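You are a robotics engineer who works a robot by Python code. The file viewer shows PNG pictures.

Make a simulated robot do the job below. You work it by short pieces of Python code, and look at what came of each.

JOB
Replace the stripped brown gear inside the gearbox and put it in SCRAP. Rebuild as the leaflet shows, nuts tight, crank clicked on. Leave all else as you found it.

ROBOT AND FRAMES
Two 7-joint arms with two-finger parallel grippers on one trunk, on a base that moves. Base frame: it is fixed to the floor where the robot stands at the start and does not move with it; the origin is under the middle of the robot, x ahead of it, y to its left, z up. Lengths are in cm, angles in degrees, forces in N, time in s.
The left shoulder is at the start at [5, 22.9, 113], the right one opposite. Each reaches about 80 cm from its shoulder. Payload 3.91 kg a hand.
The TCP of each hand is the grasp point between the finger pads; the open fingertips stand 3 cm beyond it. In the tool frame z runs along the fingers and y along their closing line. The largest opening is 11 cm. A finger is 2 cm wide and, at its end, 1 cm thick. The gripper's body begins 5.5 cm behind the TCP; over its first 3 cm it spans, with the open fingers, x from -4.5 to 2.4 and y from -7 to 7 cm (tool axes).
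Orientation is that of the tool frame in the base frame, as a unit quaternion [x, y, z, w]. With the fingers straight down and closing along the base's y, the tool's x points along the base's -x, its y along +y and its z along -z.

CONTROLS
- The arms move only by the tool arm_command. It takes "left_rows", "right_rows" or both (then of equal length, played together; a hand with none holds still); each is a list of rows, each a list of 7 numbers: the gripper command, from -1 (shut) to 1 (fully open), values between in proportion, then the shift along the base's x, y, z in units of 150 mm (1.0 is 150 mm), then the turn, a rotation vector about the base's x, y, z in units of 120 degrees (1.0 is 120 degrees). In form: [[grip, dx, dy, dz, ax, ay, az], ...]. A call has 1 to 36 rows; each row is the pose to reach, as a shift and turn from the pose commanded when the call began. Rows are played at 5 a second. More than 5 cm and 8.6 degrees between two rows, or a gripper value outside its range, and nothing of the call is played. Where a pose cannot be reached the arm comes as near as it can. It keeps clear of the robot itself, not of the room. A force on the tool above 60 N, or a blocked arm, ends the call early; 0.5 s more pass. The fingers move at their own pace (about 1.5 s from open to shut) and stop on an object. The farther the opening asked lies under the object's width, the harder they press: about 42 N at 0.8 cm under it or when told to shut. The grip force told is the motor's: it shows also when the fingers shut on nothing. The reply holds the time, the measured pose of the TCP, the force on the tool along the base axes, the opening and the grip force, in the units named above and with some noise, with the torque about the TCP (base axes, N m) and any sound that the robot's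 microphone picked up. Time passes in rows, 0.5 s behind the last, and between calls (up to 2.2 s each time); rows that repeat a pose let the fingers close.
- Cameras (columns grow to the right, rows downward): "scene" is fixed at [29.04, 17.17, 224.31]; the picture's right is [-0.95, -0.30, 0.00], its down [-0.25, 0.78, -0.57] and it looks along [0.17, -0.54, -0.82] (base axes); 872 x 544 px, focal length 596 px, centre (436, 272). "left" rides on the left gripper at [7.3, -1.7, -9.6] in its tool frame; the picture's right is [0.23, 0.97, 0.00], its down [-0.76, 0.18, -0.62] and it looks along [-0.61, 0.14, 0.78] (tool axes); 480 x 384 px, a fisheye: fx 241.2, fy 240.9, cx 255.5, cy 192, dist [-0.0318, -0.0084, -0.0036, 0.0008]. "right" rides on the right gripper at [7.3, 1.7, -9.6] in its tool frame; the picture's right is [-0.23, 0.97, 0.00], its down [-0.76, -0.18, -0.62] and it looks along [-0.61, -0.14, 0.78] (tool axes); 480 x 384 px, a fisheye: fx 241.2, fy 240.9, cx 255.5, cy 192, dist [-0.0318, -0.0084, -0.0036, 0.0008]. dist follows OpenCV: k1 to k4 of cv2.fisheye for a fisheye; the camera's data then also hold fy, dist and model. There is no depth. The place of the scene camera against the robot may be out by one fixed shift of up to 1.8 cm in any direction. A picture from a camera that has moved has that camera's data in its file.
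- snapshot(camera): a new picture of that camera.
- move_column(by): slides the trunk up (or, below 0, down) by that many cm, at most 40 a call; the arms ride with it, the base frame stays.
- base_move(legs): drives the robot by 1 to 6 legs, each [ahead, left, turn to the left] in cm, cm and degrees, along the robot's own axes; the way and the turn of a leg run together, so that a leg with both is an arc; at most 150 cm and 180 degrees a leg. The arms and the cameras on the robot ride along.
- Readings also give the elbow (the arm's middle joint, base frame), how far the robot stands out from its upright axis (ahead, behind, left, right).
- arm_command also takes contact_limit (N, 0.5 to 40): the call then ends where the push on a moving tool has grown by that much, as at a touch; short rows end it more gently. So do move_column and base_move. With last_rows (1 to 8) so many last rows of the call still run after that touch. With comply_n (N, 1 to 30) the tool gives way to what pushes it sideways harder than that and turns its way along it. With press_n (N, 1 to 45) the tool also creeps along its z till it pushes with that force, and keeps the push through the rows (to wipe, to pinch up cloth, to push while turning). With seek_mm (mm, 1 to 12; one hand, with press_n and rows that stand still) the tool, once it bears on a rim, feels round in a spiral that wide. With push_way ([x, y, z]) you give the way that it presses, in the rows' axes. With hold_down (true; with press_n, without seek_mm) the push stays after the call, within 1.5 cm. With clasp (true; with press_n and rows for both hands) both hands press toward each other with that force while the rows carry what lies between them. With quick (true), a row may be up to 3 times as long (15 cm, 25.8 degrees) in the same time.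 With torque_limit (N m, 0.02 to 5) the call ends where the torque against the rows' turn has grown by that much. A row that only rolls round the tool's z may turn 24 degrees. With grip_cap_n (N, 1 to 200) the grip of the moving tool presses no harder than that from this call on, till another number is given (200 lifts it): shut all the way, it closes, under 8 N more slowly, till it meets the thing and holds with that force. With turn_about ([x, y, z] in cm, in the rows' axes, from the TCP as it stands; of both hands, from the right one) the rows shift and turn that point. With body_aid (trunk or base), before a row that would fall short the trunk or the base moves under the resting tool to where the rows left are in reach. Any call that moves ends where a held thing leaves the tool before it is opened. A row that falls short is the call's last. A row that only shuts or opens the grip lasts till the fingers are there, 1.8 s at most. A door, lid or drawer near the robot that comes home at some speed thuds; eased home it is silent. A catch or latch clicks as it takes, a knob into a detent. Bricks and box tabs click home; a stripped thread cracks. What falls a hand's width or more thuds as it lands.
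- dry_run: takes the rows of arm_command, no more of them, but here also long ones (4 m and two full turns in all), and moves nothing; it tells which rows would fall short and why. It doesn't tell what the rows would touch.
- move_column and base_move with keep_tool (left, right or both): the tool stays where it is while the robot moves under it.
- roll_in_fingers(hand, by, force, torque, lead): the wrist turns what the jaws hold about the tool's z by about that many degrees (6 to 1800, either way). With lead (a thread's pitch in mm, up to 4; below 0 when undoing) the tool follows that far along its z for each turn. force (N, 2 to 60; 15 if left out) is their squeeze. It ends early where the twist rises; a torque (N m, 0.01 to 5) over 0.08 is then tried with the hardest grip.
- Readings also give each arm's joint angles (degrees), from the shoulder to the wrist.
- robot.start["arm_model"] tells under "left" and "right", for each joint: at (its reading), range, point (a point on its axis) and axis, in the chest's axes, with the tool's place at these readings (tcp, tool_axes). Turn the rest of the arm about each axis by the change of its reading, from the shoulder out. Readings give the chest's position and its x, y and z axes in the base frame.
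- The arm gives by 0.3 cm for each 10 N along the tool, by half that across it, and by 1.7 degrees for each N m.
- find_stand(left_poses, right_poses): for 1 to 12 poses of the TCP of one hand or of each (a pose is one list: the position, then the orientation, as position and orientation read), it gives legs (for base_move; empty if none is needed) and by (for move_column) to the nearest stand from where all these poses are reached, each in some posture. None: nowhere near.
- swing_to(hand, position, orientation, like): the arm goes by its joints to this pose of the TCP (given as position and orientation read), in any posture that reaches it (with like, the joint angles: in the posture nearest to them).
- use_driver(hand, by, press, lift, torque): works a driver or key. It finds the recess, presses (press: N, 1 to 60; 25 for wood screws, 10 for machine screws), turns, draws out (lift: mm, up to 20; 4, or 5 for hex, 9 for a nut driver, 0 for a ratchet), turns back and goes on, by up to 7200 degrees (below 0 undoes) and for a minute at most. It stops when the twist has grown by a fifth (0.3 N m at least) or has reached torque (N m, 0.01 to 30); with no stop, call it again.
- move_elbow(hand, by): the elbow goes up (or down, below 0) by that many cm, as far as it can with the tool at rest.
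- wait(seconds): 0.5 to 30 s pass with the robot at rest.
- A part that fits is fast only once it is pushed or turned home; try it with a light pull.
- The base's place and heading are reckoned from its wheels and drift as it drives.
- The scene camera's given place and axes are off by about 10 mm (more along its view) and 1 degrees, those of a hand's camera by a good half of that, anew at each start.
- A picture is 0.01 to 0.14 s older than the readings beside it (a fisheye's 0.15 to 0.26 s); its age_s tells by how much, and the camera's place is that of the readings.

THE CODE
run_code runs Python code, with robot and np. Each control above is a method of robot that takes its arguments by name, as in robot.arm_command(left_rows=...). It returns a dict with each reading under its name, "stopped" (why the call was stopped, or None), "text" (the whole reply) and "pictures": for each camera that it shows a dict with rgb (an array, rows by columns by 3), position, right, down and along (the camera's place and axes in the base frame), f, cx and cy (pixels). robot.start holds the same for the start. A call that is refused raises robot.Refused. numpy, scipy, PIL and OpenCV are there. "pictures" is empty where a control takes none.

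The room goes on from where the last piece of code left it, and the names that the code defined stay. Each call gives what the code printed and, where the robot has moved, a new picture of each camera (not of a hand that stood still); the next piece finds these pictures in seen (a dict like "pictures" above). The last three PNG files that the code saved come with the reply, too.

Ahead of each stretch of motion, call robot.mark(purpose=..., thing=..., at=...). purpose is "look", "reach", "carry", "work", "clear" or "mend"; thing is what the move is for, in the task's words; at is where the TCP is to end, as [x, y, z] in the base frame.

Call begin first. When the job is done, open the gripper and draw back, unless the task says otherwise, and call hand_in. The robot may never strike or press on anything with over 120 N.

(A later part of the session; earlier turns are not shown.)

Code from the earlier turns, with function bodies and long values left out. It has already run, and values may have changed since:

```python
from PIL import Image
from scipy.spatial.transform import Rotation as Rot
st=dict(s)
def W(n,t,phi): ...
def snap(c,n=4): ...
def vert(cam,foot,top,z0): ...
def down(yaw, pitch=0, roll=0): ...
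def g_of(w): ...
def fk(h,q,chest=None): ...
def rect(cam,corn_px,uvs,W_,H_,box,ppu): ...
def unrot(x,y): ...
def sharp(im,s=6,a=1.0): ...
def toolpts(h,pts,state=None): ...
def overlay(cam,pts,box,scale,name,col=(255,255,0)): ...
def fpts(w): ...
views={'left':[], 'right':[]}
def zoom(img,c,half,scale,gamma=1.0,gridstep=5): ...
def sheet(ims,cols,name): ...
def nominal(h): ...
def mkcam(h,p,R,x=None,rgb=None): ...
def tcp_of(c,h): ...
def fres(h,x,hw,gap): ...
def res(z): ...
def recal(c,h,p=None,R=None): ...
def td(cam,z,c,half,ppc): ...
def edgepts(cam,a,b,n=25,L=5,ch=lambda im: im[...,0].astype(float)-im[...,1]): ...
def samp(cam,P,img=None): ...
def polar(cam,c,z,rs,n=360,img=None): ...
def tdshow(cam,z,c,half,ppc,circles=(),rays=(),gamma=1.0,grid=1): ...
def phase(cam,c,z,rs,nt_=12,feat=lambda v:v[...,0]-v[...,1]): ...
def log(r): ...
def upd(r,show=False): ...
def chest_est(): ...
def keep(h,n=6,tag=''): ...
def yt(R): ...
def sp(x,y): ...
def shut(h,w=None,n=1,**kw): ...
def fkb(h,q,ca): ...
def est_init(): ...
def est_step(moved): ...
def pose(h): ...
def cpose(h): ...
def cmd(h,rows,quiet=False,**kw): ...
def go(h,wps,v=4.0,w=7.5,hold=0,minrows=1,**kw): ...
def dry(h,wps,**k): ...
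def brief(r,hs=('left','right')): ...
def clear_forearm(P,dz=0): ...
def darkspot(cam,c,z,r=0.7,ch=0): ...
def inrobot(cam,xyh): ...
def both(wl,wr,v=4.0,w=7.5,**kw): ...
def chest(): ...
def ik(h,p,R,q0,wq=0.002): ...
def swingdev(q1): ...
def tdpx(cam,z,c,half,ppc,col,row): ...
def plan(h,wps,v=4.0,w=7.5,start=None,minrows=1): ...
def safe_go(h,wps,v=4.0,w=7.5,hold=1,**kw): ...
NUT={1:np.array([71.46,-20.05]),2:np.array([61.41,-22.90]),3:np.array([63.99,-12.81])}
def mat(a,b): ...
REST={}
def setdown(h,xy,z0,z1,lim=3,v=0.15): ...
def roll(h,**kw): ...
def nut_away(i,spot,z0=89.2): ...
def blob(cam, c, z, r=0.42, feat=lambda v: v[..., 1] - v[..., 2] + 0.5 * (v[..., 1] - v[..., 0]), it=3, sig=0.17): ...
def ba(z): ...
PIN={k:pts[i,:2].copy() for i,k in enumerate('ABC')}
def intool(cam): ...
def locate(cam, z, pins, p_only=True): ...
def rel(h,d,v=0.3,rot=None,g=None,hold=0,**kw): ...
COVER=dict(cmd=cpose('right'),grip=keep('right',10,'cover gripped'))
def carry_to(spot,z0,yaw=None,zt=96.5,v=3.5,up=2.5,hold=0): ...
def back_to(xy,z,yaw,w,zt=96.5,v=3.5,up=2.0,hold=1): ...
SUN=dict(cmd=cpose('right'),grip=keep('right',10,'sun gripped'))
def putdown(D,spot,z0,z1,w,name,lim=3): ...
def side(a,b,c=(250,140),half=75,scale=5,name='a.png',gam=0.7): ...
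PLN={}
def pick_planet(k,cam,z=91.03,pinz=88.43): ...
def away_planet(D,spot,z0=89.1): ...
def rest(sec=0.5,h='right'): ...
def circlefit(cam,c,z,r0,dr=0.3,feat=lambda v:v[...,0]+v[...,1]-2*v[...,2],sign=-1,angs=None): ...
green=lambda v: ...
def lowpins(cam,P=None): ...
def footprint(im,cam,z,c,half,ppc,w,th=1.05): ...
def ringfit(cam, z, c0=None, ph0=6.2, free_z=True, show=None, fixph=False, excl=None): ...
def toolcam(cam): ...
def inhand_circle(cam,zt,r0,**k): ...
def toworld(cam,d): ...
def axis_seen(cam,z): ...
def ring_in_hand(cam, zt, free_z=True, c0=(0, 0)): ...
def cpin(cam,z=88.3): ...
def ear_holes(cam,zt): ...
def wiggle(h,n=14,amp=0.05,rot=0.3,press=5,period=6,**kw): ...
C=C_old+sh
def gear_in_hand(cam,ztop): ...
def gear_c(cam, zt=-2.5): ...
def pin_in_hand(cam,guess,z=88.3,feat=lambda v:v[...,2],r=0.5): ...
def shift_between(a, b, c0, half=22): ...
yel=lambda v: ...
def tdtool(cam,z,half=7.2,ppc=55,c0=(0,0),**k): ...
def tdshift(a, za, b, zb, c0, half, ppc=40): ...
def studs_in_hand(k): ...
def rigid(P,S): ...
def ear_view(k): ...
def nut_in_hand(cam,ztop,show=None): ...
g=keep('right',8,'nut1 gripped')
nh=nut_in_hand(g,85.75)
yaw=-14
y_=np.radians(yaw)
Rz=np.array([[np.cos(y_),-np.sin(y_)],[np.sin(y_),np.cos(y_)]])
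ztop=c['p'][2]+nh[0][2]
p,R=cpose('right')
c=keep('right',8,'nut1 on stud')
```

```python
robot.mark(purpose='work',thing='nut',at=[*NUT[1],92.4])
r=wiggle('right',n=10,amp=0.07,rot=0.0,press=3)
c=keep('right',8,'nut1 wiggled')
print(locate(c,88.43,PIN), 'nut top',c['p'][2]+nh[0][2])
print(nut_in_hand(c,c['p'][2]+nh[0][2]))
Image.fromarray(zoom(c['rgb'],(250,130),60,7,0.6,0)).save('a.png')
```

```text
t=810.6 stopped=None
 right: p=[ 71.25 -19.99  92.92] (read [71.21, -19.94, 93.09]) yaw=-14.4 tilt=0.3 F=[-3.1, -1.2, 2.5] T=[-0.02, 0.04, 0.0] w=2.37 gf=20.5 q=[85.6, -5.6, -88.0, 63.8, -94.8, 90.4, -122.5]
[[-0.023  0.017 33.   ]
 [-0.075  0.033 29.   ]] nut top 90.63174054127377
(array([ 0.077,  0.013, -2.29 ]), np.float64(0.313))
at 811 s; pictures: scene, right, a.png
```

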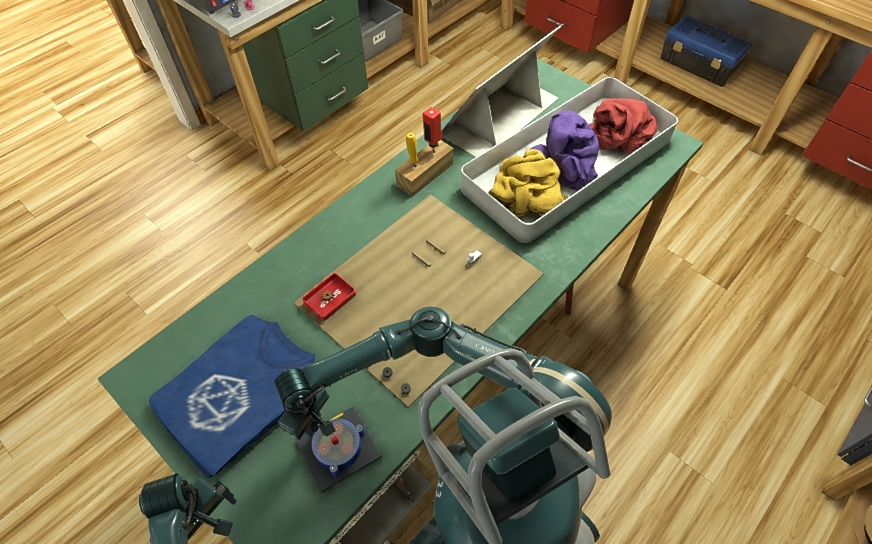

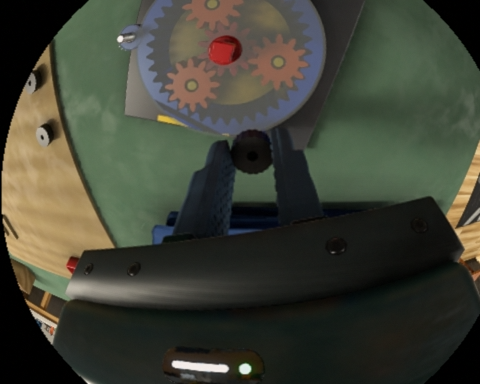

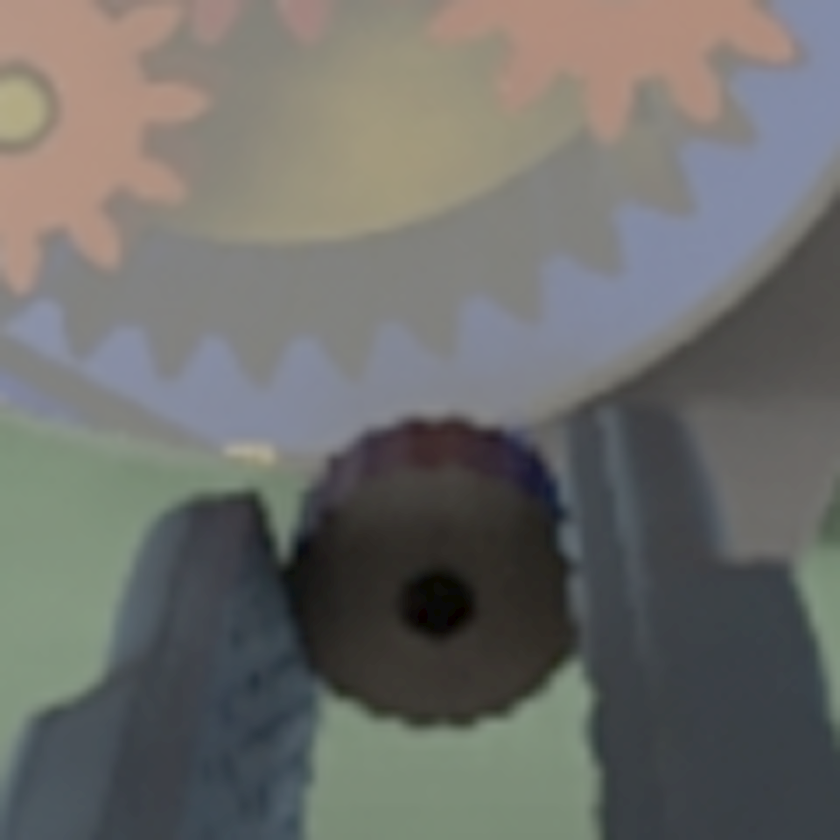

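```python
shut('right',None,1,grip_cap_n=200,quiet=True)
r=roll('right',by=1440,force=15,lead=2.0,torque=0.5)
print(r['text'])
c=keep('right',8,'nut1 after roll')
Image.fromarray(zoom(c['rgb'],(250,150),60,7,0.6,0)).save('a.png')
```

```text
t=870.9 stopped=None
 right: p=[ 71.23 -19.89  92.47] (read [71.24, -20.01, 92.58]) yaw=54.8 tilt=0.6 F=[-0.5, 0.6, -0.2] T=[0.0, -0.02, 0.0] w=3.68 gf=0.1 q=[87.0, -5.8, -91.1, 64.0, -92.8, 88.3, 168.9]
  * right_mean force: [0.03, 0.07, -0.1]
  * fingers rolled: 1190.0
  * strokes: 7
time_s: 870.9
left_position: [80.54, 6.7, 103.06]
left_orientation: [0.175, 0.985, -0.003, 0.0]
left_wrist_force: [0.0, -0.2, 0.7]
left_mean force: [-0.12, -0.02, -0.2]
left_torque: [0.0, -0.01, 0.01]
left_width: 10.94
left_grasp_force: 0.2
left_joint angles: [121.6, 66.8, -116.0, 99.2, -77.5, 91.2, -144.1]
left_elbow: [61.95, 30.45, 120.82]
right_position: [71.24, -20.01, 92.58]
right_orientation: [-0.46, 0.888, -0.004, -0.001]
right_wrist_force: [-0.5, 0.6, -0.2]
right_mean force: [0.03, 0.07, -0.1]
right_torque: [0.0, -0.02, 0.0]
right_width: 3.68
right_grasp_force: 0.1
right_joint angles: [87.0, -5.8, -91.1, 64.0, -92.8, 88.3, 168.9]
right_elbow: [47.89, -38.75, 112.83]
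trunk travel left (down, up): [-36.3, 14.0]
robot x, y, heading: [24.05, -7.13, -26.3]
stands out: [53.8, 29.5, 57.3, 29.5]
chest position: [24.22, -7.32, 114.38]
chest axes: [[0.897, -0.4421, 0.0], [0.4421, 0.897, 0.0], [0.0, 0.0, 1.0]]
stops so far: 2, the hardest at 64 N
fingers rolled: 1190.0
strokes: 7
at 871 s; pictures: scene, right, a.png
```

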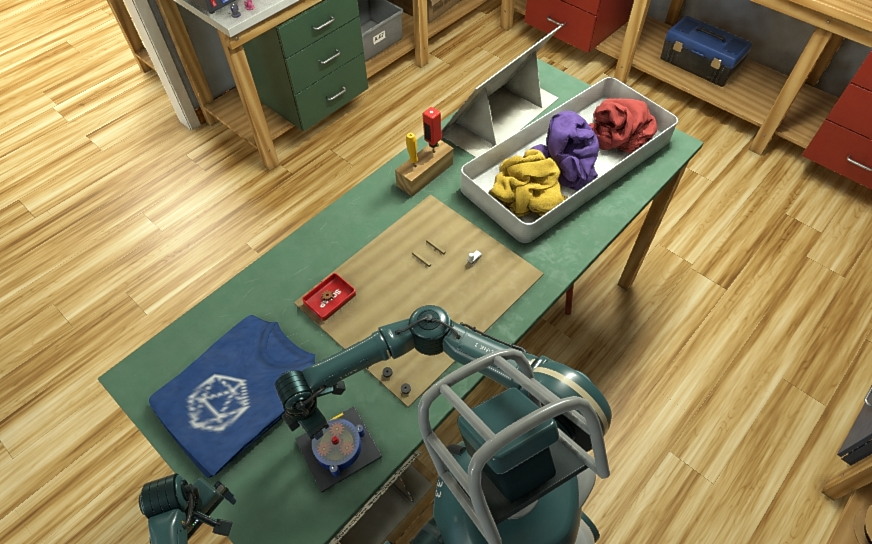

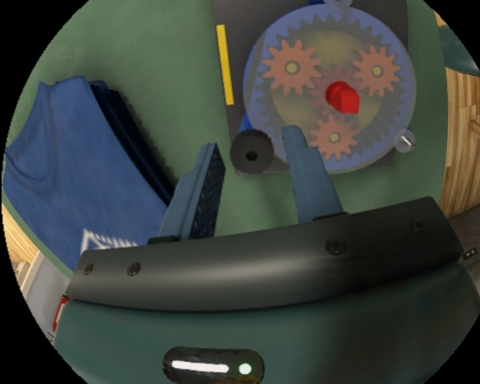

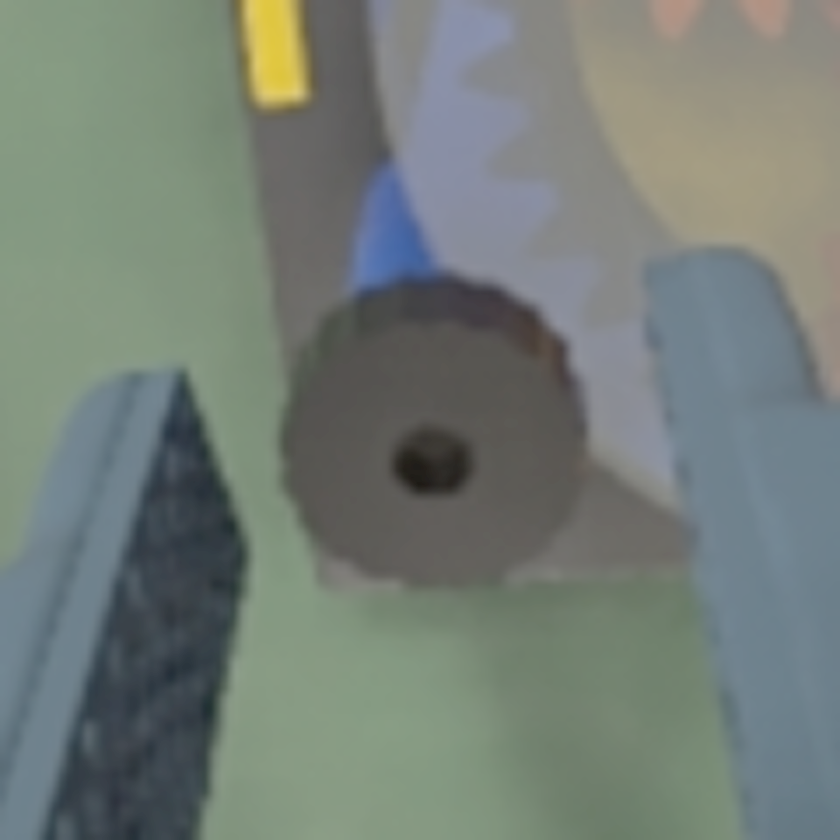

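```python
def rawcam(i):
    v=views['right'][i]; return dict(rgb=v['rgb'],p=v['tcp'],R=Rot.from_quat(v['quat']))
def nut_fit(cam,z0=-2.3):
    # top face of the nut in the hand: the height at which its rim has r=1.2
    tc=toolcam(cam); P,_=darkspot(tc,(0,0),z0,r=0.55,ch=2); P,r_=darkspot(tc,P[:2],z0,r=0.5,ch=2); return P,r_
k13=rawcam(13)
Image.fromarray(np.hstack([tdshow(toolcam(k),z,(0,0),1.8,200,circles=[((0,0),0.3),((0,0),1.2)],gamma=0.6,grid=0) for k,z in ((k13,-2.1),(c,-2.29))])).save('a.png')
print(nut_fit(c),c['p'],locate(c,88.43,PIN))
Image.fromarray(tdshow(c,88.43,C+[2,0],8,55,circles=[(p,0.3) for p in PIN.values()]+[(p,0.3) for p in NUT.values()],gamma=0.8)).save('b.png')
```

```text
(array([ 0.071, -0.026, -2.3  ]), np.float64(0.3100191957684863)) [ 71.233 -19.891  92.47 ] [[ 0.077 -0.013 29.5  ]
 [-0.001 -0.017 34.   ]
 [ 0.057  0.038 31.5  ]]
at 871 s; pictures: a.png, b.png
```

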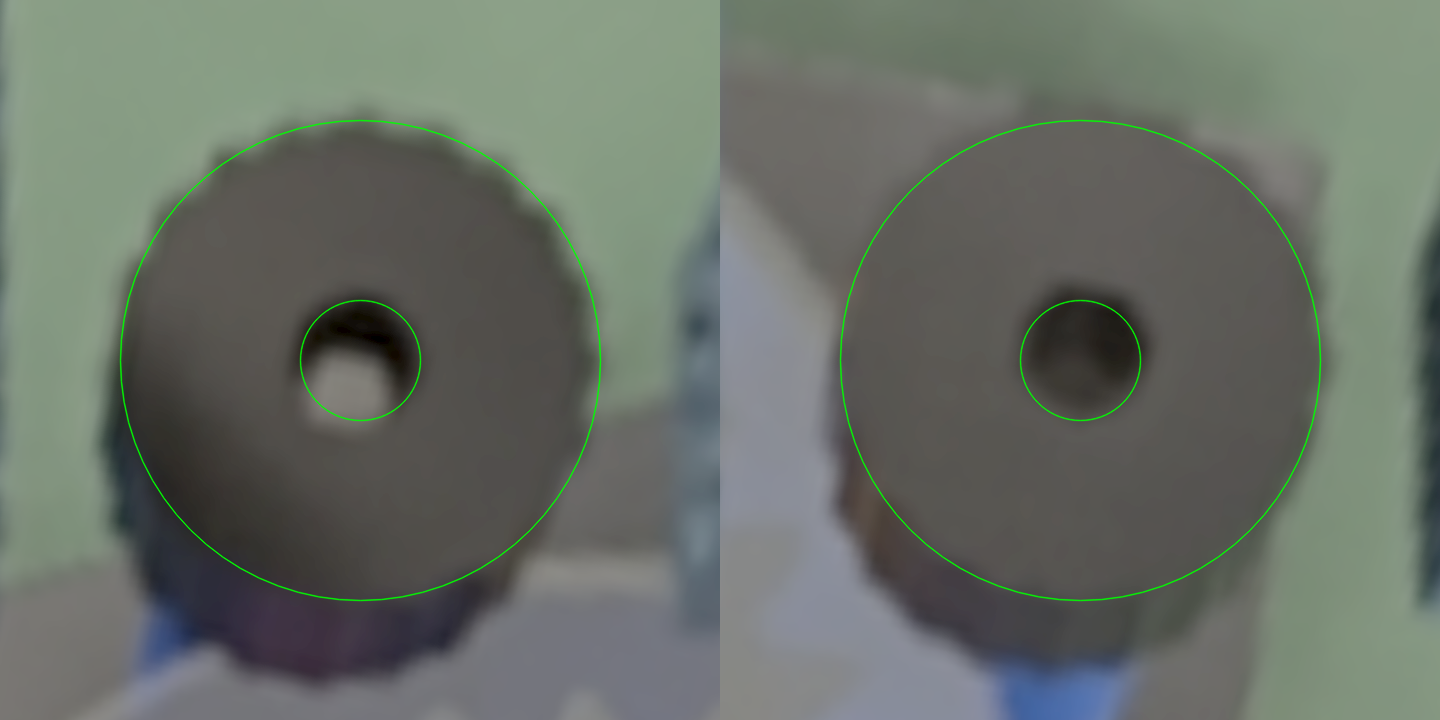

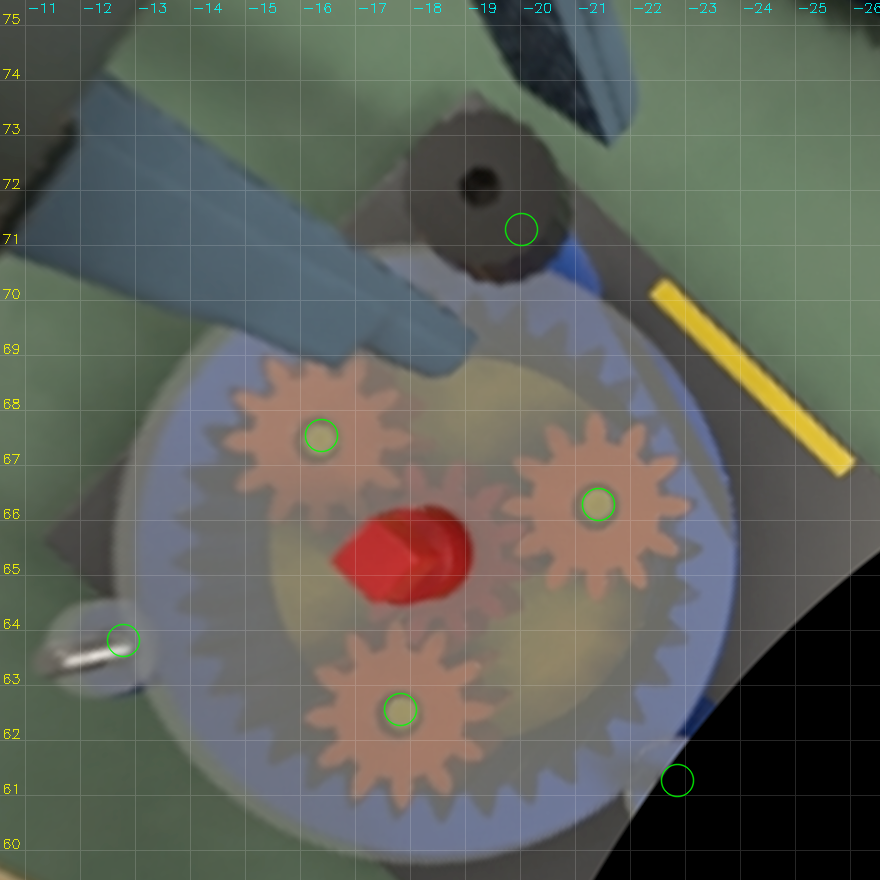

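```python
r=roll('right',by=900,force=15,lead=1.5,torque=0.5)
print(r['text'].split('stops so far')[1])
c=keep('right',8,'nut1 after roll 2')
print(nut_fit(c),c['p'],locate(c,88.43,PIN))
Image.fromarray(np.hstack([tdshow(toolcam(k),z,(0,0),1.8,200,circles=[((0,0),0.3),((0,0),1.2)],gamma=0.6,grid=0) for k,z in ((k13,-2.1),(c,-(c['p'][2]-90.08)))])).save('a.png')
Image.fromarray(tdshow(c,88.43,C+[2,0],8,55,circles=[(p,0.3) for p in PIN.values()]+[(p,0.3) for p in NUT.values()],gamma=0.8)).save('b.png')
```

```text
t=930.8 stopped=the twist at the wrist rose to the torque asked for
 right: p=[ 71.25 -20.01  92.37] (read [71.22, -20.06, 92.41]) yaw=-173.5 tilt=0.3 F=[0.2, -0.9, -0.2] T=[0.01, -0.02, 0.0] w=3.73 gf=0.1 q=[88.5, -5.8, -93.6, 63.6, -89.8, 86.6, 36.7]
  * right_mean force: [0.05, -0.04, 0.24]
  * fingers rolled: 402.0
  * strokes: 7
: 2, the hardest at 64 N
fingers rolled: 402.0
strokes: 7
stopped: the twist at the wrist rose to the torque asked for
(array([ 0.164, -0.047, -2.3  ]), np.float64(0.23243119678394203)) [ 71.253 -20.011  92.368] [[-0.053  0.057 30.   ]]
at 931 s; pictures: scene, right, a.png, b.png
```

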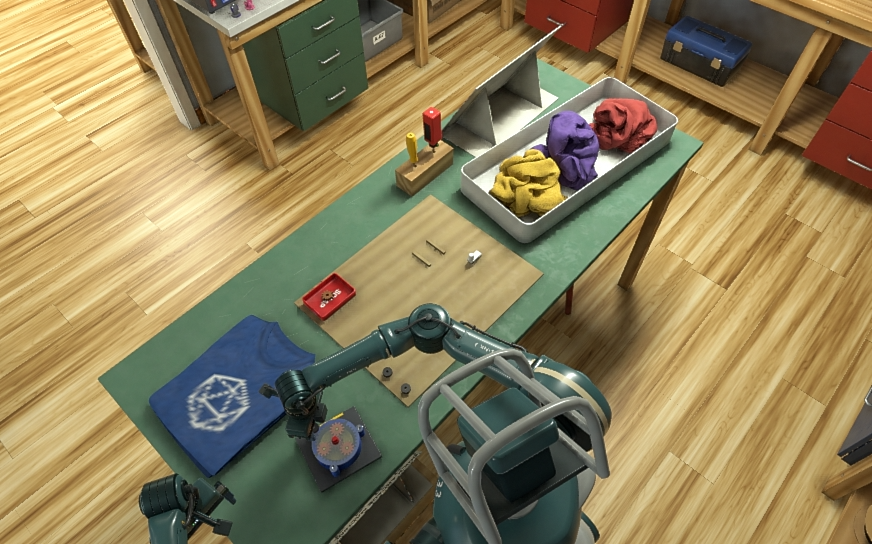

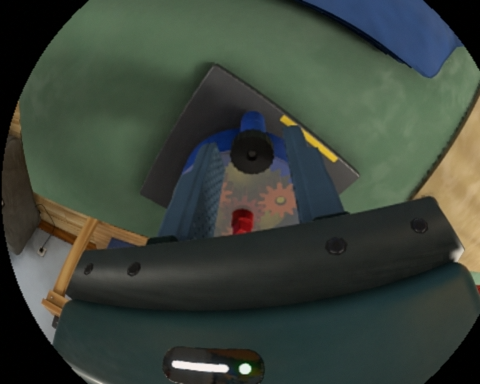

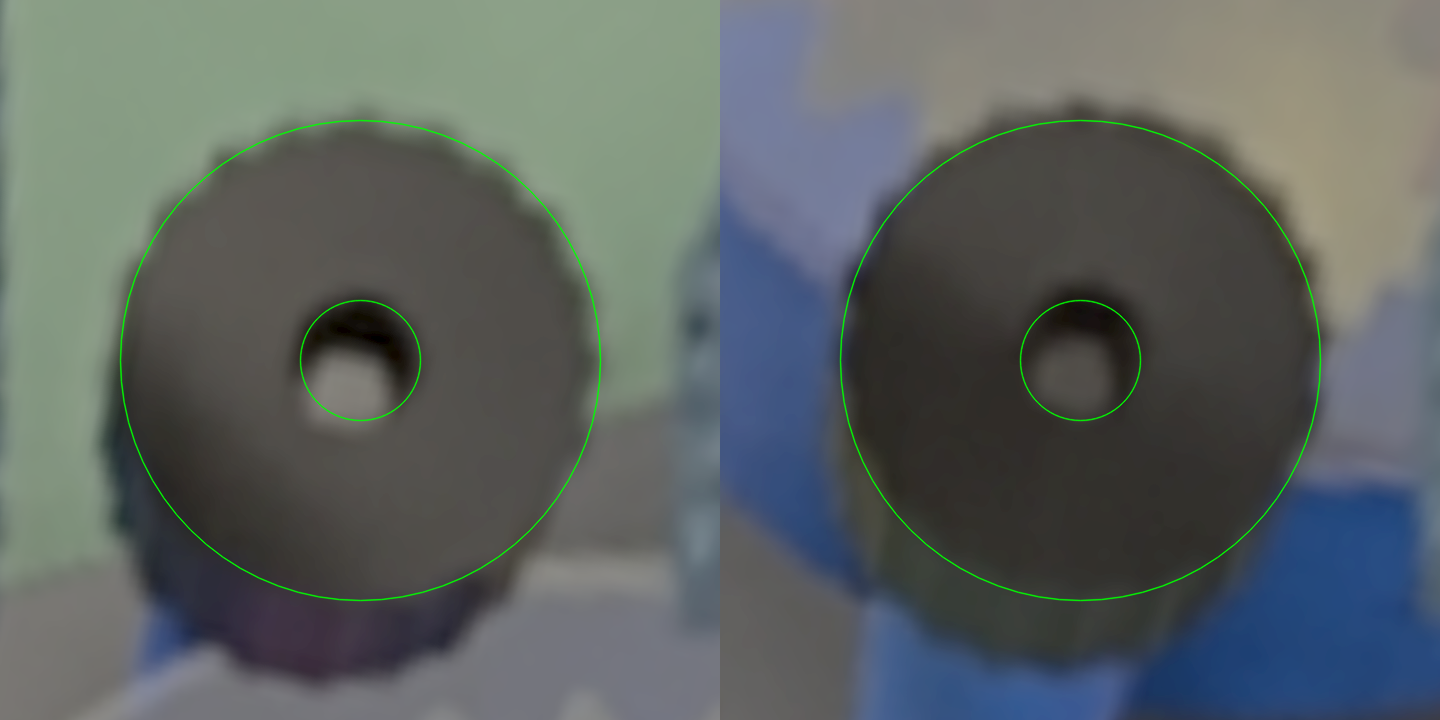

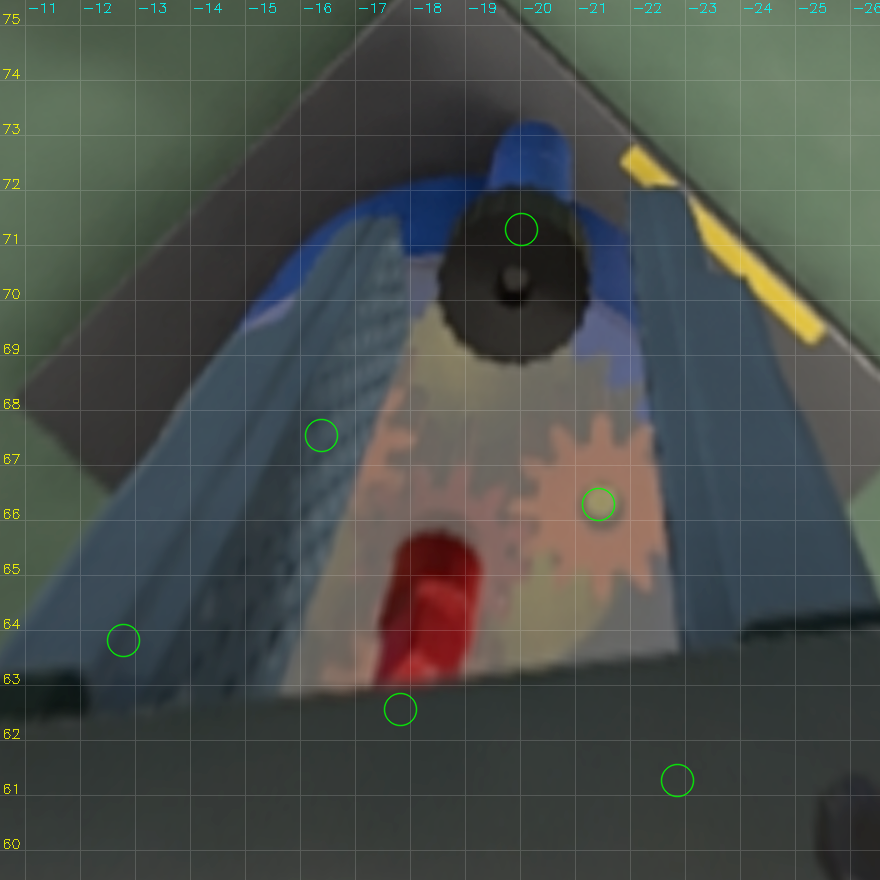

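```python
TIGHT={1:c}
robot.mark(purpose='reach',thing='nut',at=[60.02,-39.48,88.0])
r=back_to(np.array([60.02,-39.48]),88.02,-60,3.8,up=2.0,hold=3)
c=keep('right',8,'nut2 before grip')
print(nut_in_hand(c,85.75,'a.png'))
# stud tips in earlier pictures
ims=[]
for k in (SUN['seated'],COVER['seated'],PLN['B']['seated'],PLN['C']['seated']):
    ims.append(np.hstack([tdshow(k,90.0,NUT[n],0.8,200,circles=[(NUT[n],0.25)],gamma=0.9,grid=0) for n in (1,2,3)]))
Image.fromarray(np.vstack(ims)).save('b.png')
```

```text
t=935.8 stopped=None
 right: p=[ 59.98 -39.44  87.95] (read [60.05, -39.45, 87.99]) yaw=-60.1 tilt=0.1 F=[-0.2, 0.1, 0.6] T=[-0.03, 0.03, -0.02] w=3.73 gf=0.1 q=[83.2, 34.4, -94.2, 97.6, -96.8, 82.8, -82.3]
  * right_mean force: [-0.03, 0.0, -0.32]
  est-cmd [-0.04  0.04 -0.07]
(array([-0.039, -0.005, -2.199]), np.float64(0.306))
at 936 s; pictures: scene, right, a.png, b.png
```

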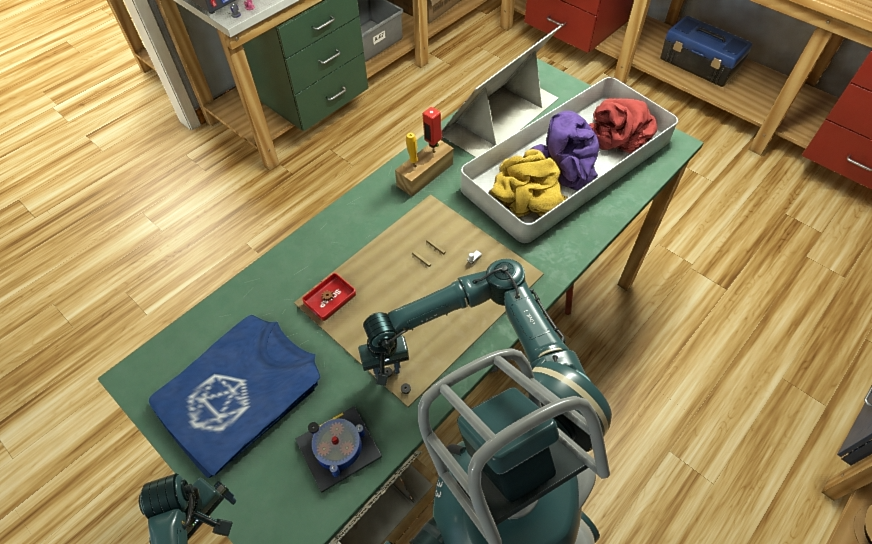

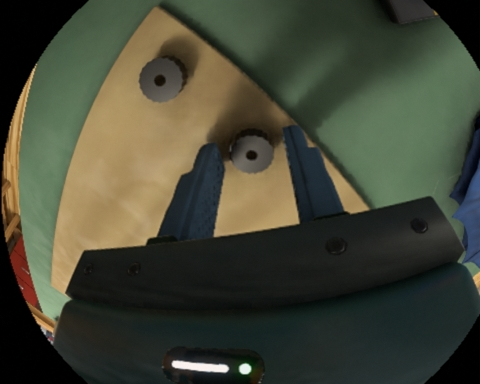

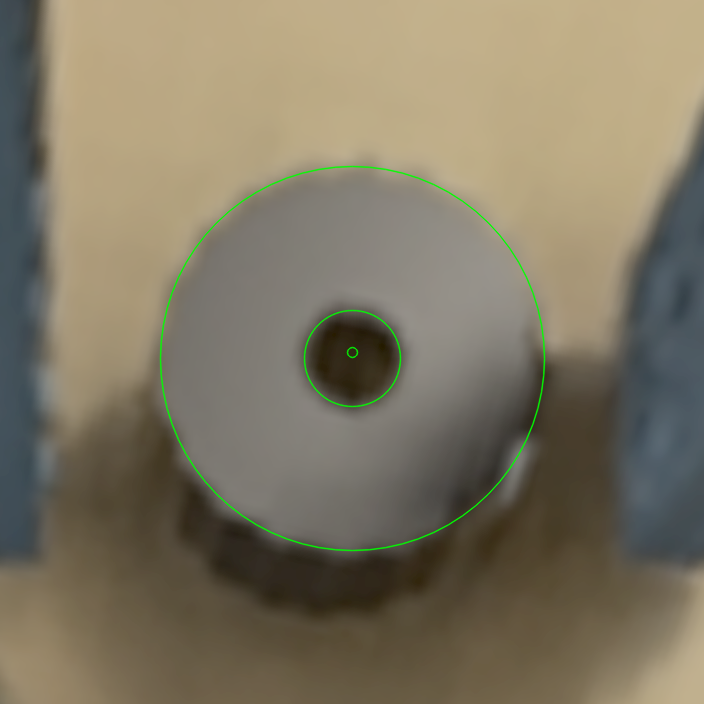

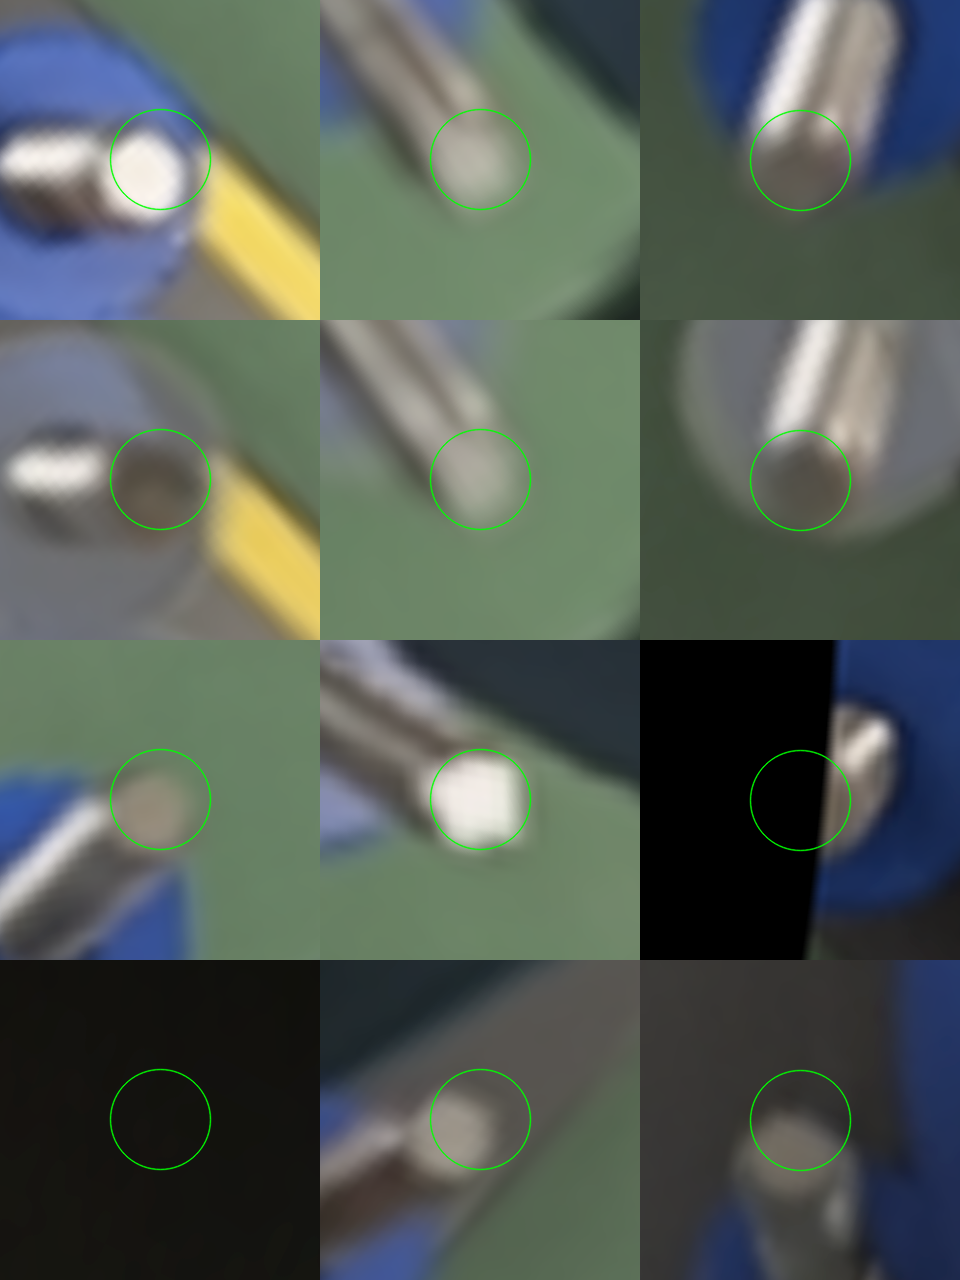

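```python
r=shut('right',None,2,grip_cap_n=20)
g=keep('right',8,'nut2 gripped')
nh=nut_in_hand(g,85.75); print(nh)
assert 2.2<st['right_width']<2.45
S2=NUT[2]+[-0.02,0.04]
robot.mark(purpose='carry',thing='nut',at=[*S2,92.9])
yaw=15; y_=np.radians(yaw); Rz=np.array([[np.cos(y_),-np.sin(y_)],[np.sin(y_),np.cos(y_)]])
r=carry_to(S2-Rz@nh[0][:2],93.7,yaw=yaw,zt=97,hold=3)
c=keep('right',8,'nut2 over stud')
Image.fromarray(tdshow(c,88.43,C+[-1,-1],8,55,circles=[(p,0.3) for p in PIN.values()]+[(p,0.85) for p in NUT.values()],gamma=0.8)).save('a.png')
print(locate(c,88.43,PIN))
print(nut_in_hand(c,c['p'][2]+nh[0][2]))
Image.fromarray(zoom(c['rgb'],(250,130),60,7,0.6,0)).save('b.png')
```

```text
t=937.2 stopped=None
 right: p=[ 59.98 -39.44  87.95] (read [60.05, -39.45, 88.0]) yaw=-60.1 tilt=0.1 F=[0.3, 0.1, -0.4] T=[0.01, 0.02, 0.01] w=2.35 gf=20.8 q=[83.2, 34.4, -94.2, 97.6, -96.8, 82.8, -82.3]
  * right_mean force: [-0.12, -0.17, -0.03]
  est-cmd [-0.04  0.04 -0.07]
(array([-0.096, -0.058, -2.199]), np.float64(0.337))
t=941.3 stopped=None
 right: p=[ 61.26 -22.62  93.64] (read [61.39, -22.69, 93.81]) yaw=15.1 tilt=0.1 F=[-0.3, 0.2, -0.5] T=[0.01, 0.0, -0.02] w=2.35 gf=21.0 q=[88.0, 11.3, -90.8, 96.7, -92.1, 89.2, -135.9]
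  * right_mean force: [-0.05, -0.17, 0.02]
  est-cmd [-0.08  0.11 -0.06]
[[ 0.058 -0.04  31.5  ]]
(array([-0.031, -0.011, -2.199]), np.float64(0.321))
at 941 s; pictures: scene, right, a.png, b.png
```

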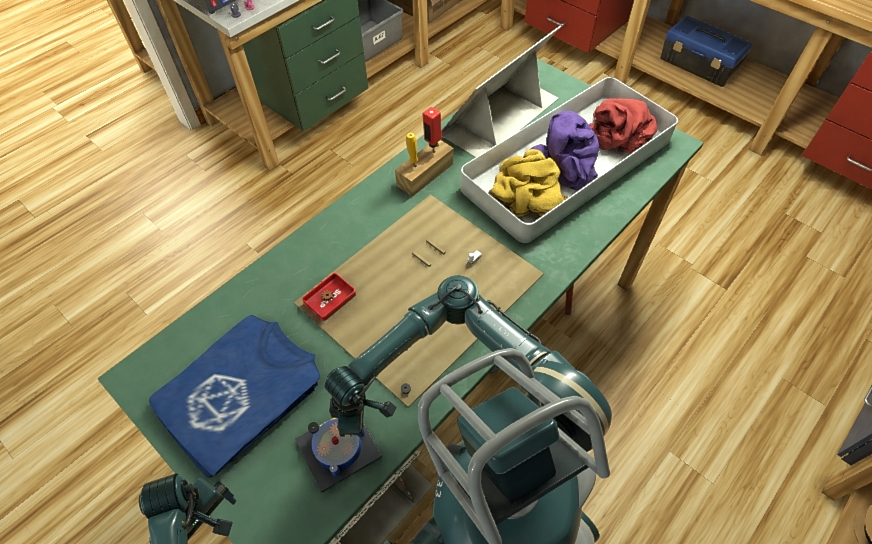

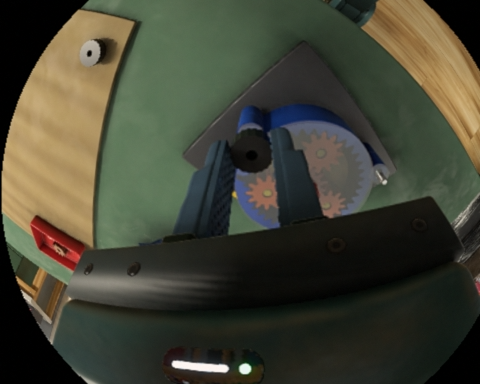

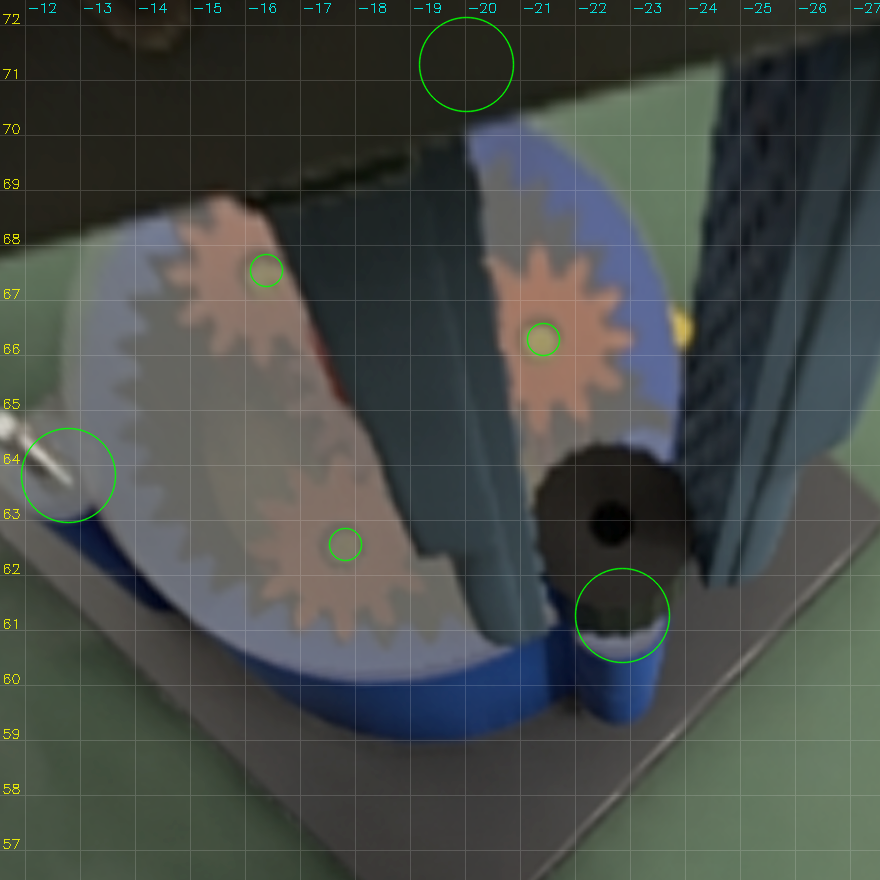

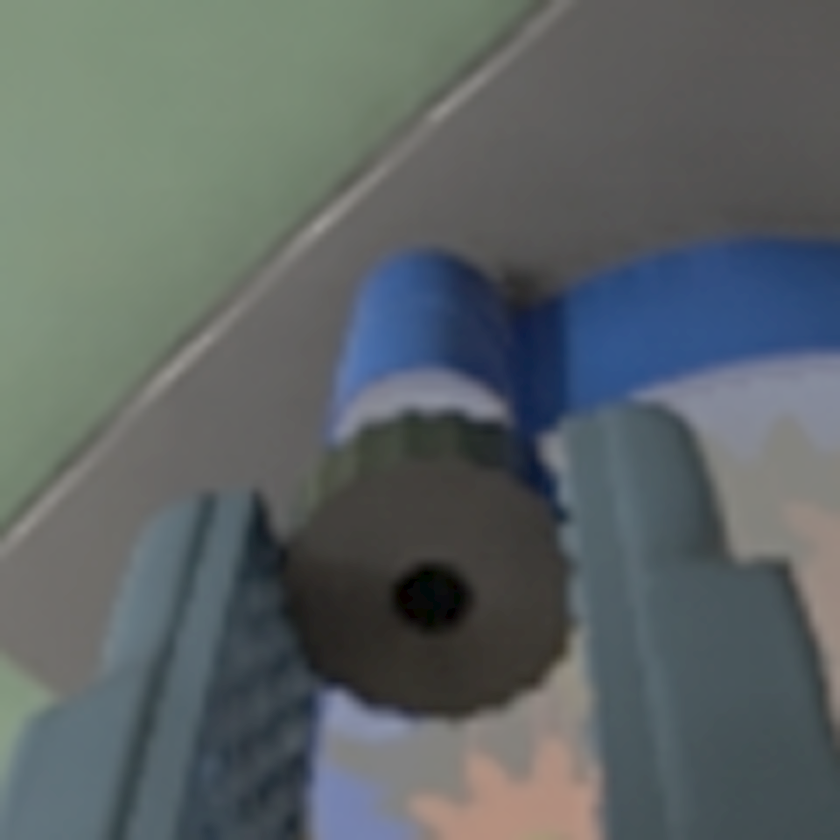

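```python
tc=toolcam(c)
def stud_tool(c,S): 
    d=np.array(S)-c['p'][:2]; y_=np.radians(yt(c['R'])[0]); return np.array([d[0]*np.cos(y_)+d[1]*np.sin(y_),-d[0]*np.sin(y_)+d[1]*np.cos(y_)])
s=stud_tool(c,S2); print(s)
Image.fromarray(np.hstack([tdshow(tc,-(c['p'][2]-z),(0,0),1.6,160,circles=[(s,0.8),(s,0.03)],gamma=0.7,grid=0.5) for z in (88.55,86.9,85.25)])).save('a.png')
for n_,p_ in PIN.items(): print(n_,blob(c,p_,88.43)[0][:2]-p_)
```

```text
[-0.052 -0.186]
A [-0.122  0.046]
B [-0.058  0.04 ]
C [-0.074  0.016]
at 941 s; pictures: a.png
```

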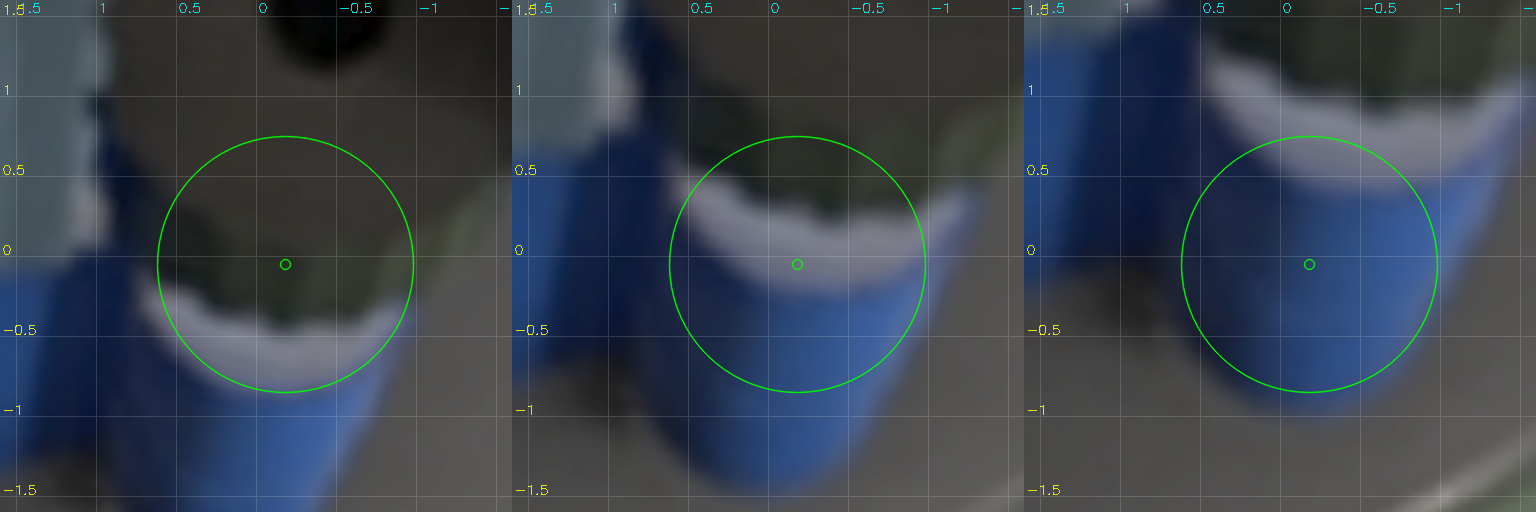

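```python
d=toworld(c,np.array([-0.03,-0.12]))
p,R=cpose('right')
r=go('right',[([p[0]+d[0],p[1]+d[1],93.5],None,None),([p[0]+d[0],p[1]+d[1],92.5],None,None)],v=0.12,contact_limit=3)
top=pose('right')[0][2]+nh[0][2]; print('nut top',top)
robot.mark(purpose='work',thing='nut',at=[*S2,92.3])
if top>90.8:
    r=wiggle('right',n=10,amp=0.07,rot=0.0,press=3)
c=keep('right',8,'nut2 on stud')
print('nut top',c['p'][2]+nh[0][2],[np.round(blob(c,p_,88.43)[0][:2]-p_,2) for p_ in PIN.values()])
print(nut_in_hand(c,c['p'][2]+nh[0][2]))
Image.fromarray(zoom(c['rgb'],(250,130),60,7,0.6,0)).save('a.png')
```

```text
t=943.6 stopped=stopped in row 9 (right hand): the force on the tool changed by as much as was asked; the commanded pose now lies on the row's line, as far along as the tool got
 right: p=[ 61.28 -22.81  92.81] (read [61.26, -22.81, 92.98]) yaw=15.0 tilt=0.2 F=[0.7, -0.7, -0.4] T=[-0.02, -0.01, 0.02] w=2.35 gf=20.4 q=[87.3, 11.5, -91.5, 96.6, -92.9, 88.5, -136.1]
nut top 90.61509685388138
Traceback (most recent call last):
  File "code142", line 8, in <module>
    c=keep('right',8,'nut2 on stud')
  File "code23", line 30, in keep
    views[h].append(c); p,R=pose(h); k=mkcam(h,p,R,rgb=c['rgb']); k['raw']=c; k['p']=p; k['R']=R; return k
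                                       ~~~~~^^^^^^^^^^^^^^^^^^^^
  File "code20", line 13, in mkcam
    m,B=nominal(h); B=Rot.from_rotvec(np.radians(x[3:6])).as_matrix()@B
        ~~~~~~~^^^
  File "code20", line 4, in nominal
    c=P0[h]; R=Rot.from_quat(s[h+'_orientation'])
                             ~^^^^^^^^^^^^^^^^^^
IndexError: only integers, slices (`:`), ellipsis (`...`), numpy.newaxis (`None`) and integer or boolean arrays are valid indices
at 944 s; pictures: scene, right
```

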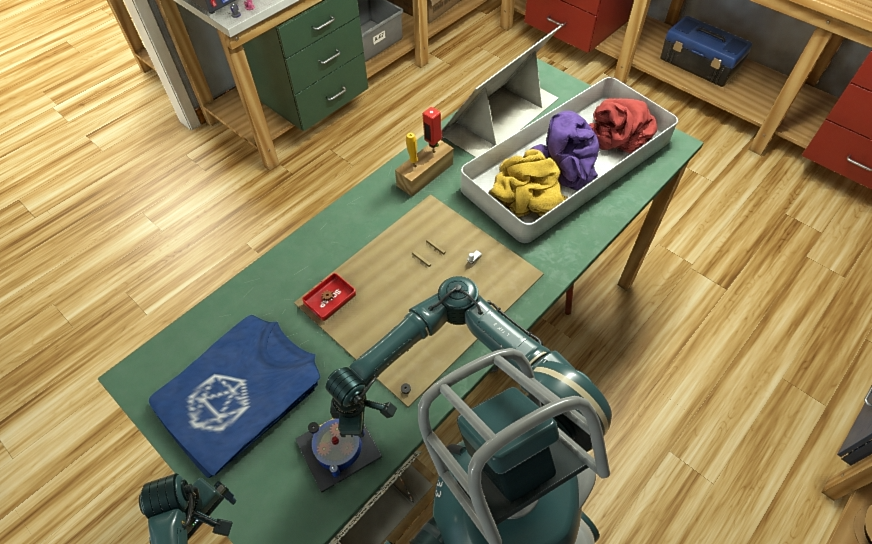

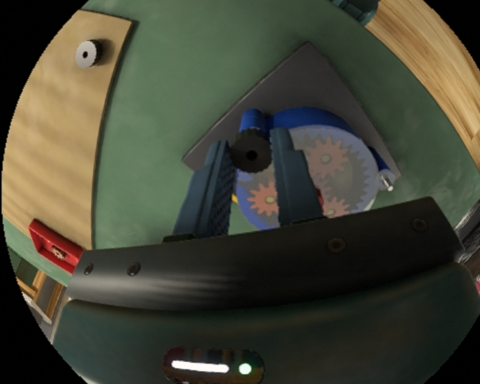

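```python
s=robot.start
import types,dis
used=set()
for n,f in list(globals().items()):
    if isinstance(f,types.FunctionType) and f.__globals__ is globals():
        for ins in dis.get_instructions(f):
            if ins.opname=='LOAD_GLOBAL' and ins.argval in globals() and not isinstance(globals()[ins.argval],(types.FunctionType,types.ModuleType)): used.add(ins.argval)
print(sorted(used))
c=keep('right',8,'nut2 on stud')
print('nut top',c['p'][2]+nh[0][2],[np.round(blob(c,p_,88.43)[0][:2]-p_,2) for p_ in PIN.values()])
print(nut_in_hand(c,c['p'][2]+nh[0][2]))
Image.fromarray(zoom(c['rgb'],(250,130),60,7,0.6,0)).save('a.png')
```

```text
['AM', 'BIAS', 'C', 'CAL', 'CMD', 'EST', 'FO', 'I', 'INTR', 'LOG', 'M0', 'MOUNT', 'Ma', 'Mb', 'N_', 'OTH', 'P0', 'PIN', 'PLN', 'REST', 'Rot', 'Slerp', 'T_', 'VW', 'Z0', 'ears', 'grip', 'keys', 'ob', 'q0', 'robot', 's', 'st', 'stance', 'views']
nut top 90.61509685388138 [array([-0.15,  0.01]), array([-0.08,  0.01]), array([-0.09, -0.04])]
(array([-0.03 , -0.01 , -2.199]), np.float64(0.323))
at 944 s; pictures: a.png
```

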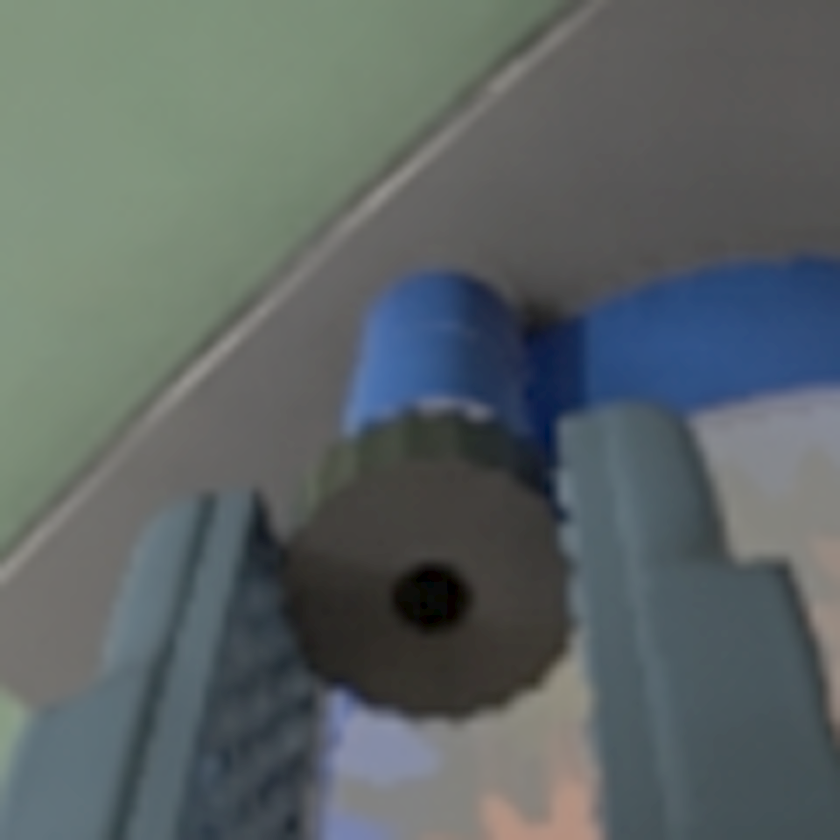

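```python
shut('right',None,1,grip_cap_n=200,quiet=True)
r=roll('right',by=1800,force=15,lead=1.25,torque=0.5)
print(r['text'].split('stops so far')[1])
c=keep('right',8,'nut2 after roll')
print(nut_fit(c),c['p'],[np.round(blob(c,p_,88.43)[0][:2]-p_,2) for p_ in PIN.values()])
Image.fromarray(np.hstack([tdshow(toolcam(k),z,(0,0),1.8,200,circles=[((0,0),0.3),((0,0),1.2)],gamma=0.6,grid=0) for k,z in ((k13,-2.1),(c,-2.2))])).save('a.png')
```

```text
t=1003.6 stopped=None
 right: p=[ 61.27 -22.87  92.39] (read [61.2, -22.86, 92.52]) yaw=83.9 tilt=0.8 F=[-0.4, 0.0, 0.3] T=[0.05, -0.04, -0.02] w=3.65 gf=0.1 q=[79.0, 11.1, -83.0, 96.0, -99.6, 96.3, 153.6]
  * right_mean force: [0.07, 0.09, -0.02]
  * fingers rolled: 1190.0
  * strokes: 7
: 2, the hardest at 64 N
fingers rolled: 1190.0
strokes: 7
(array([ 0.189, -0.018, -2.3  ]), np.float64(0.32191233563718813)) [ 61.266 -22.874  92.393] [array([ 0.23, -0.19]), array([0.02, 0.13]), array([-0.09, -0.07])]
at 1004 s; pictures: scene, right, a.png
```

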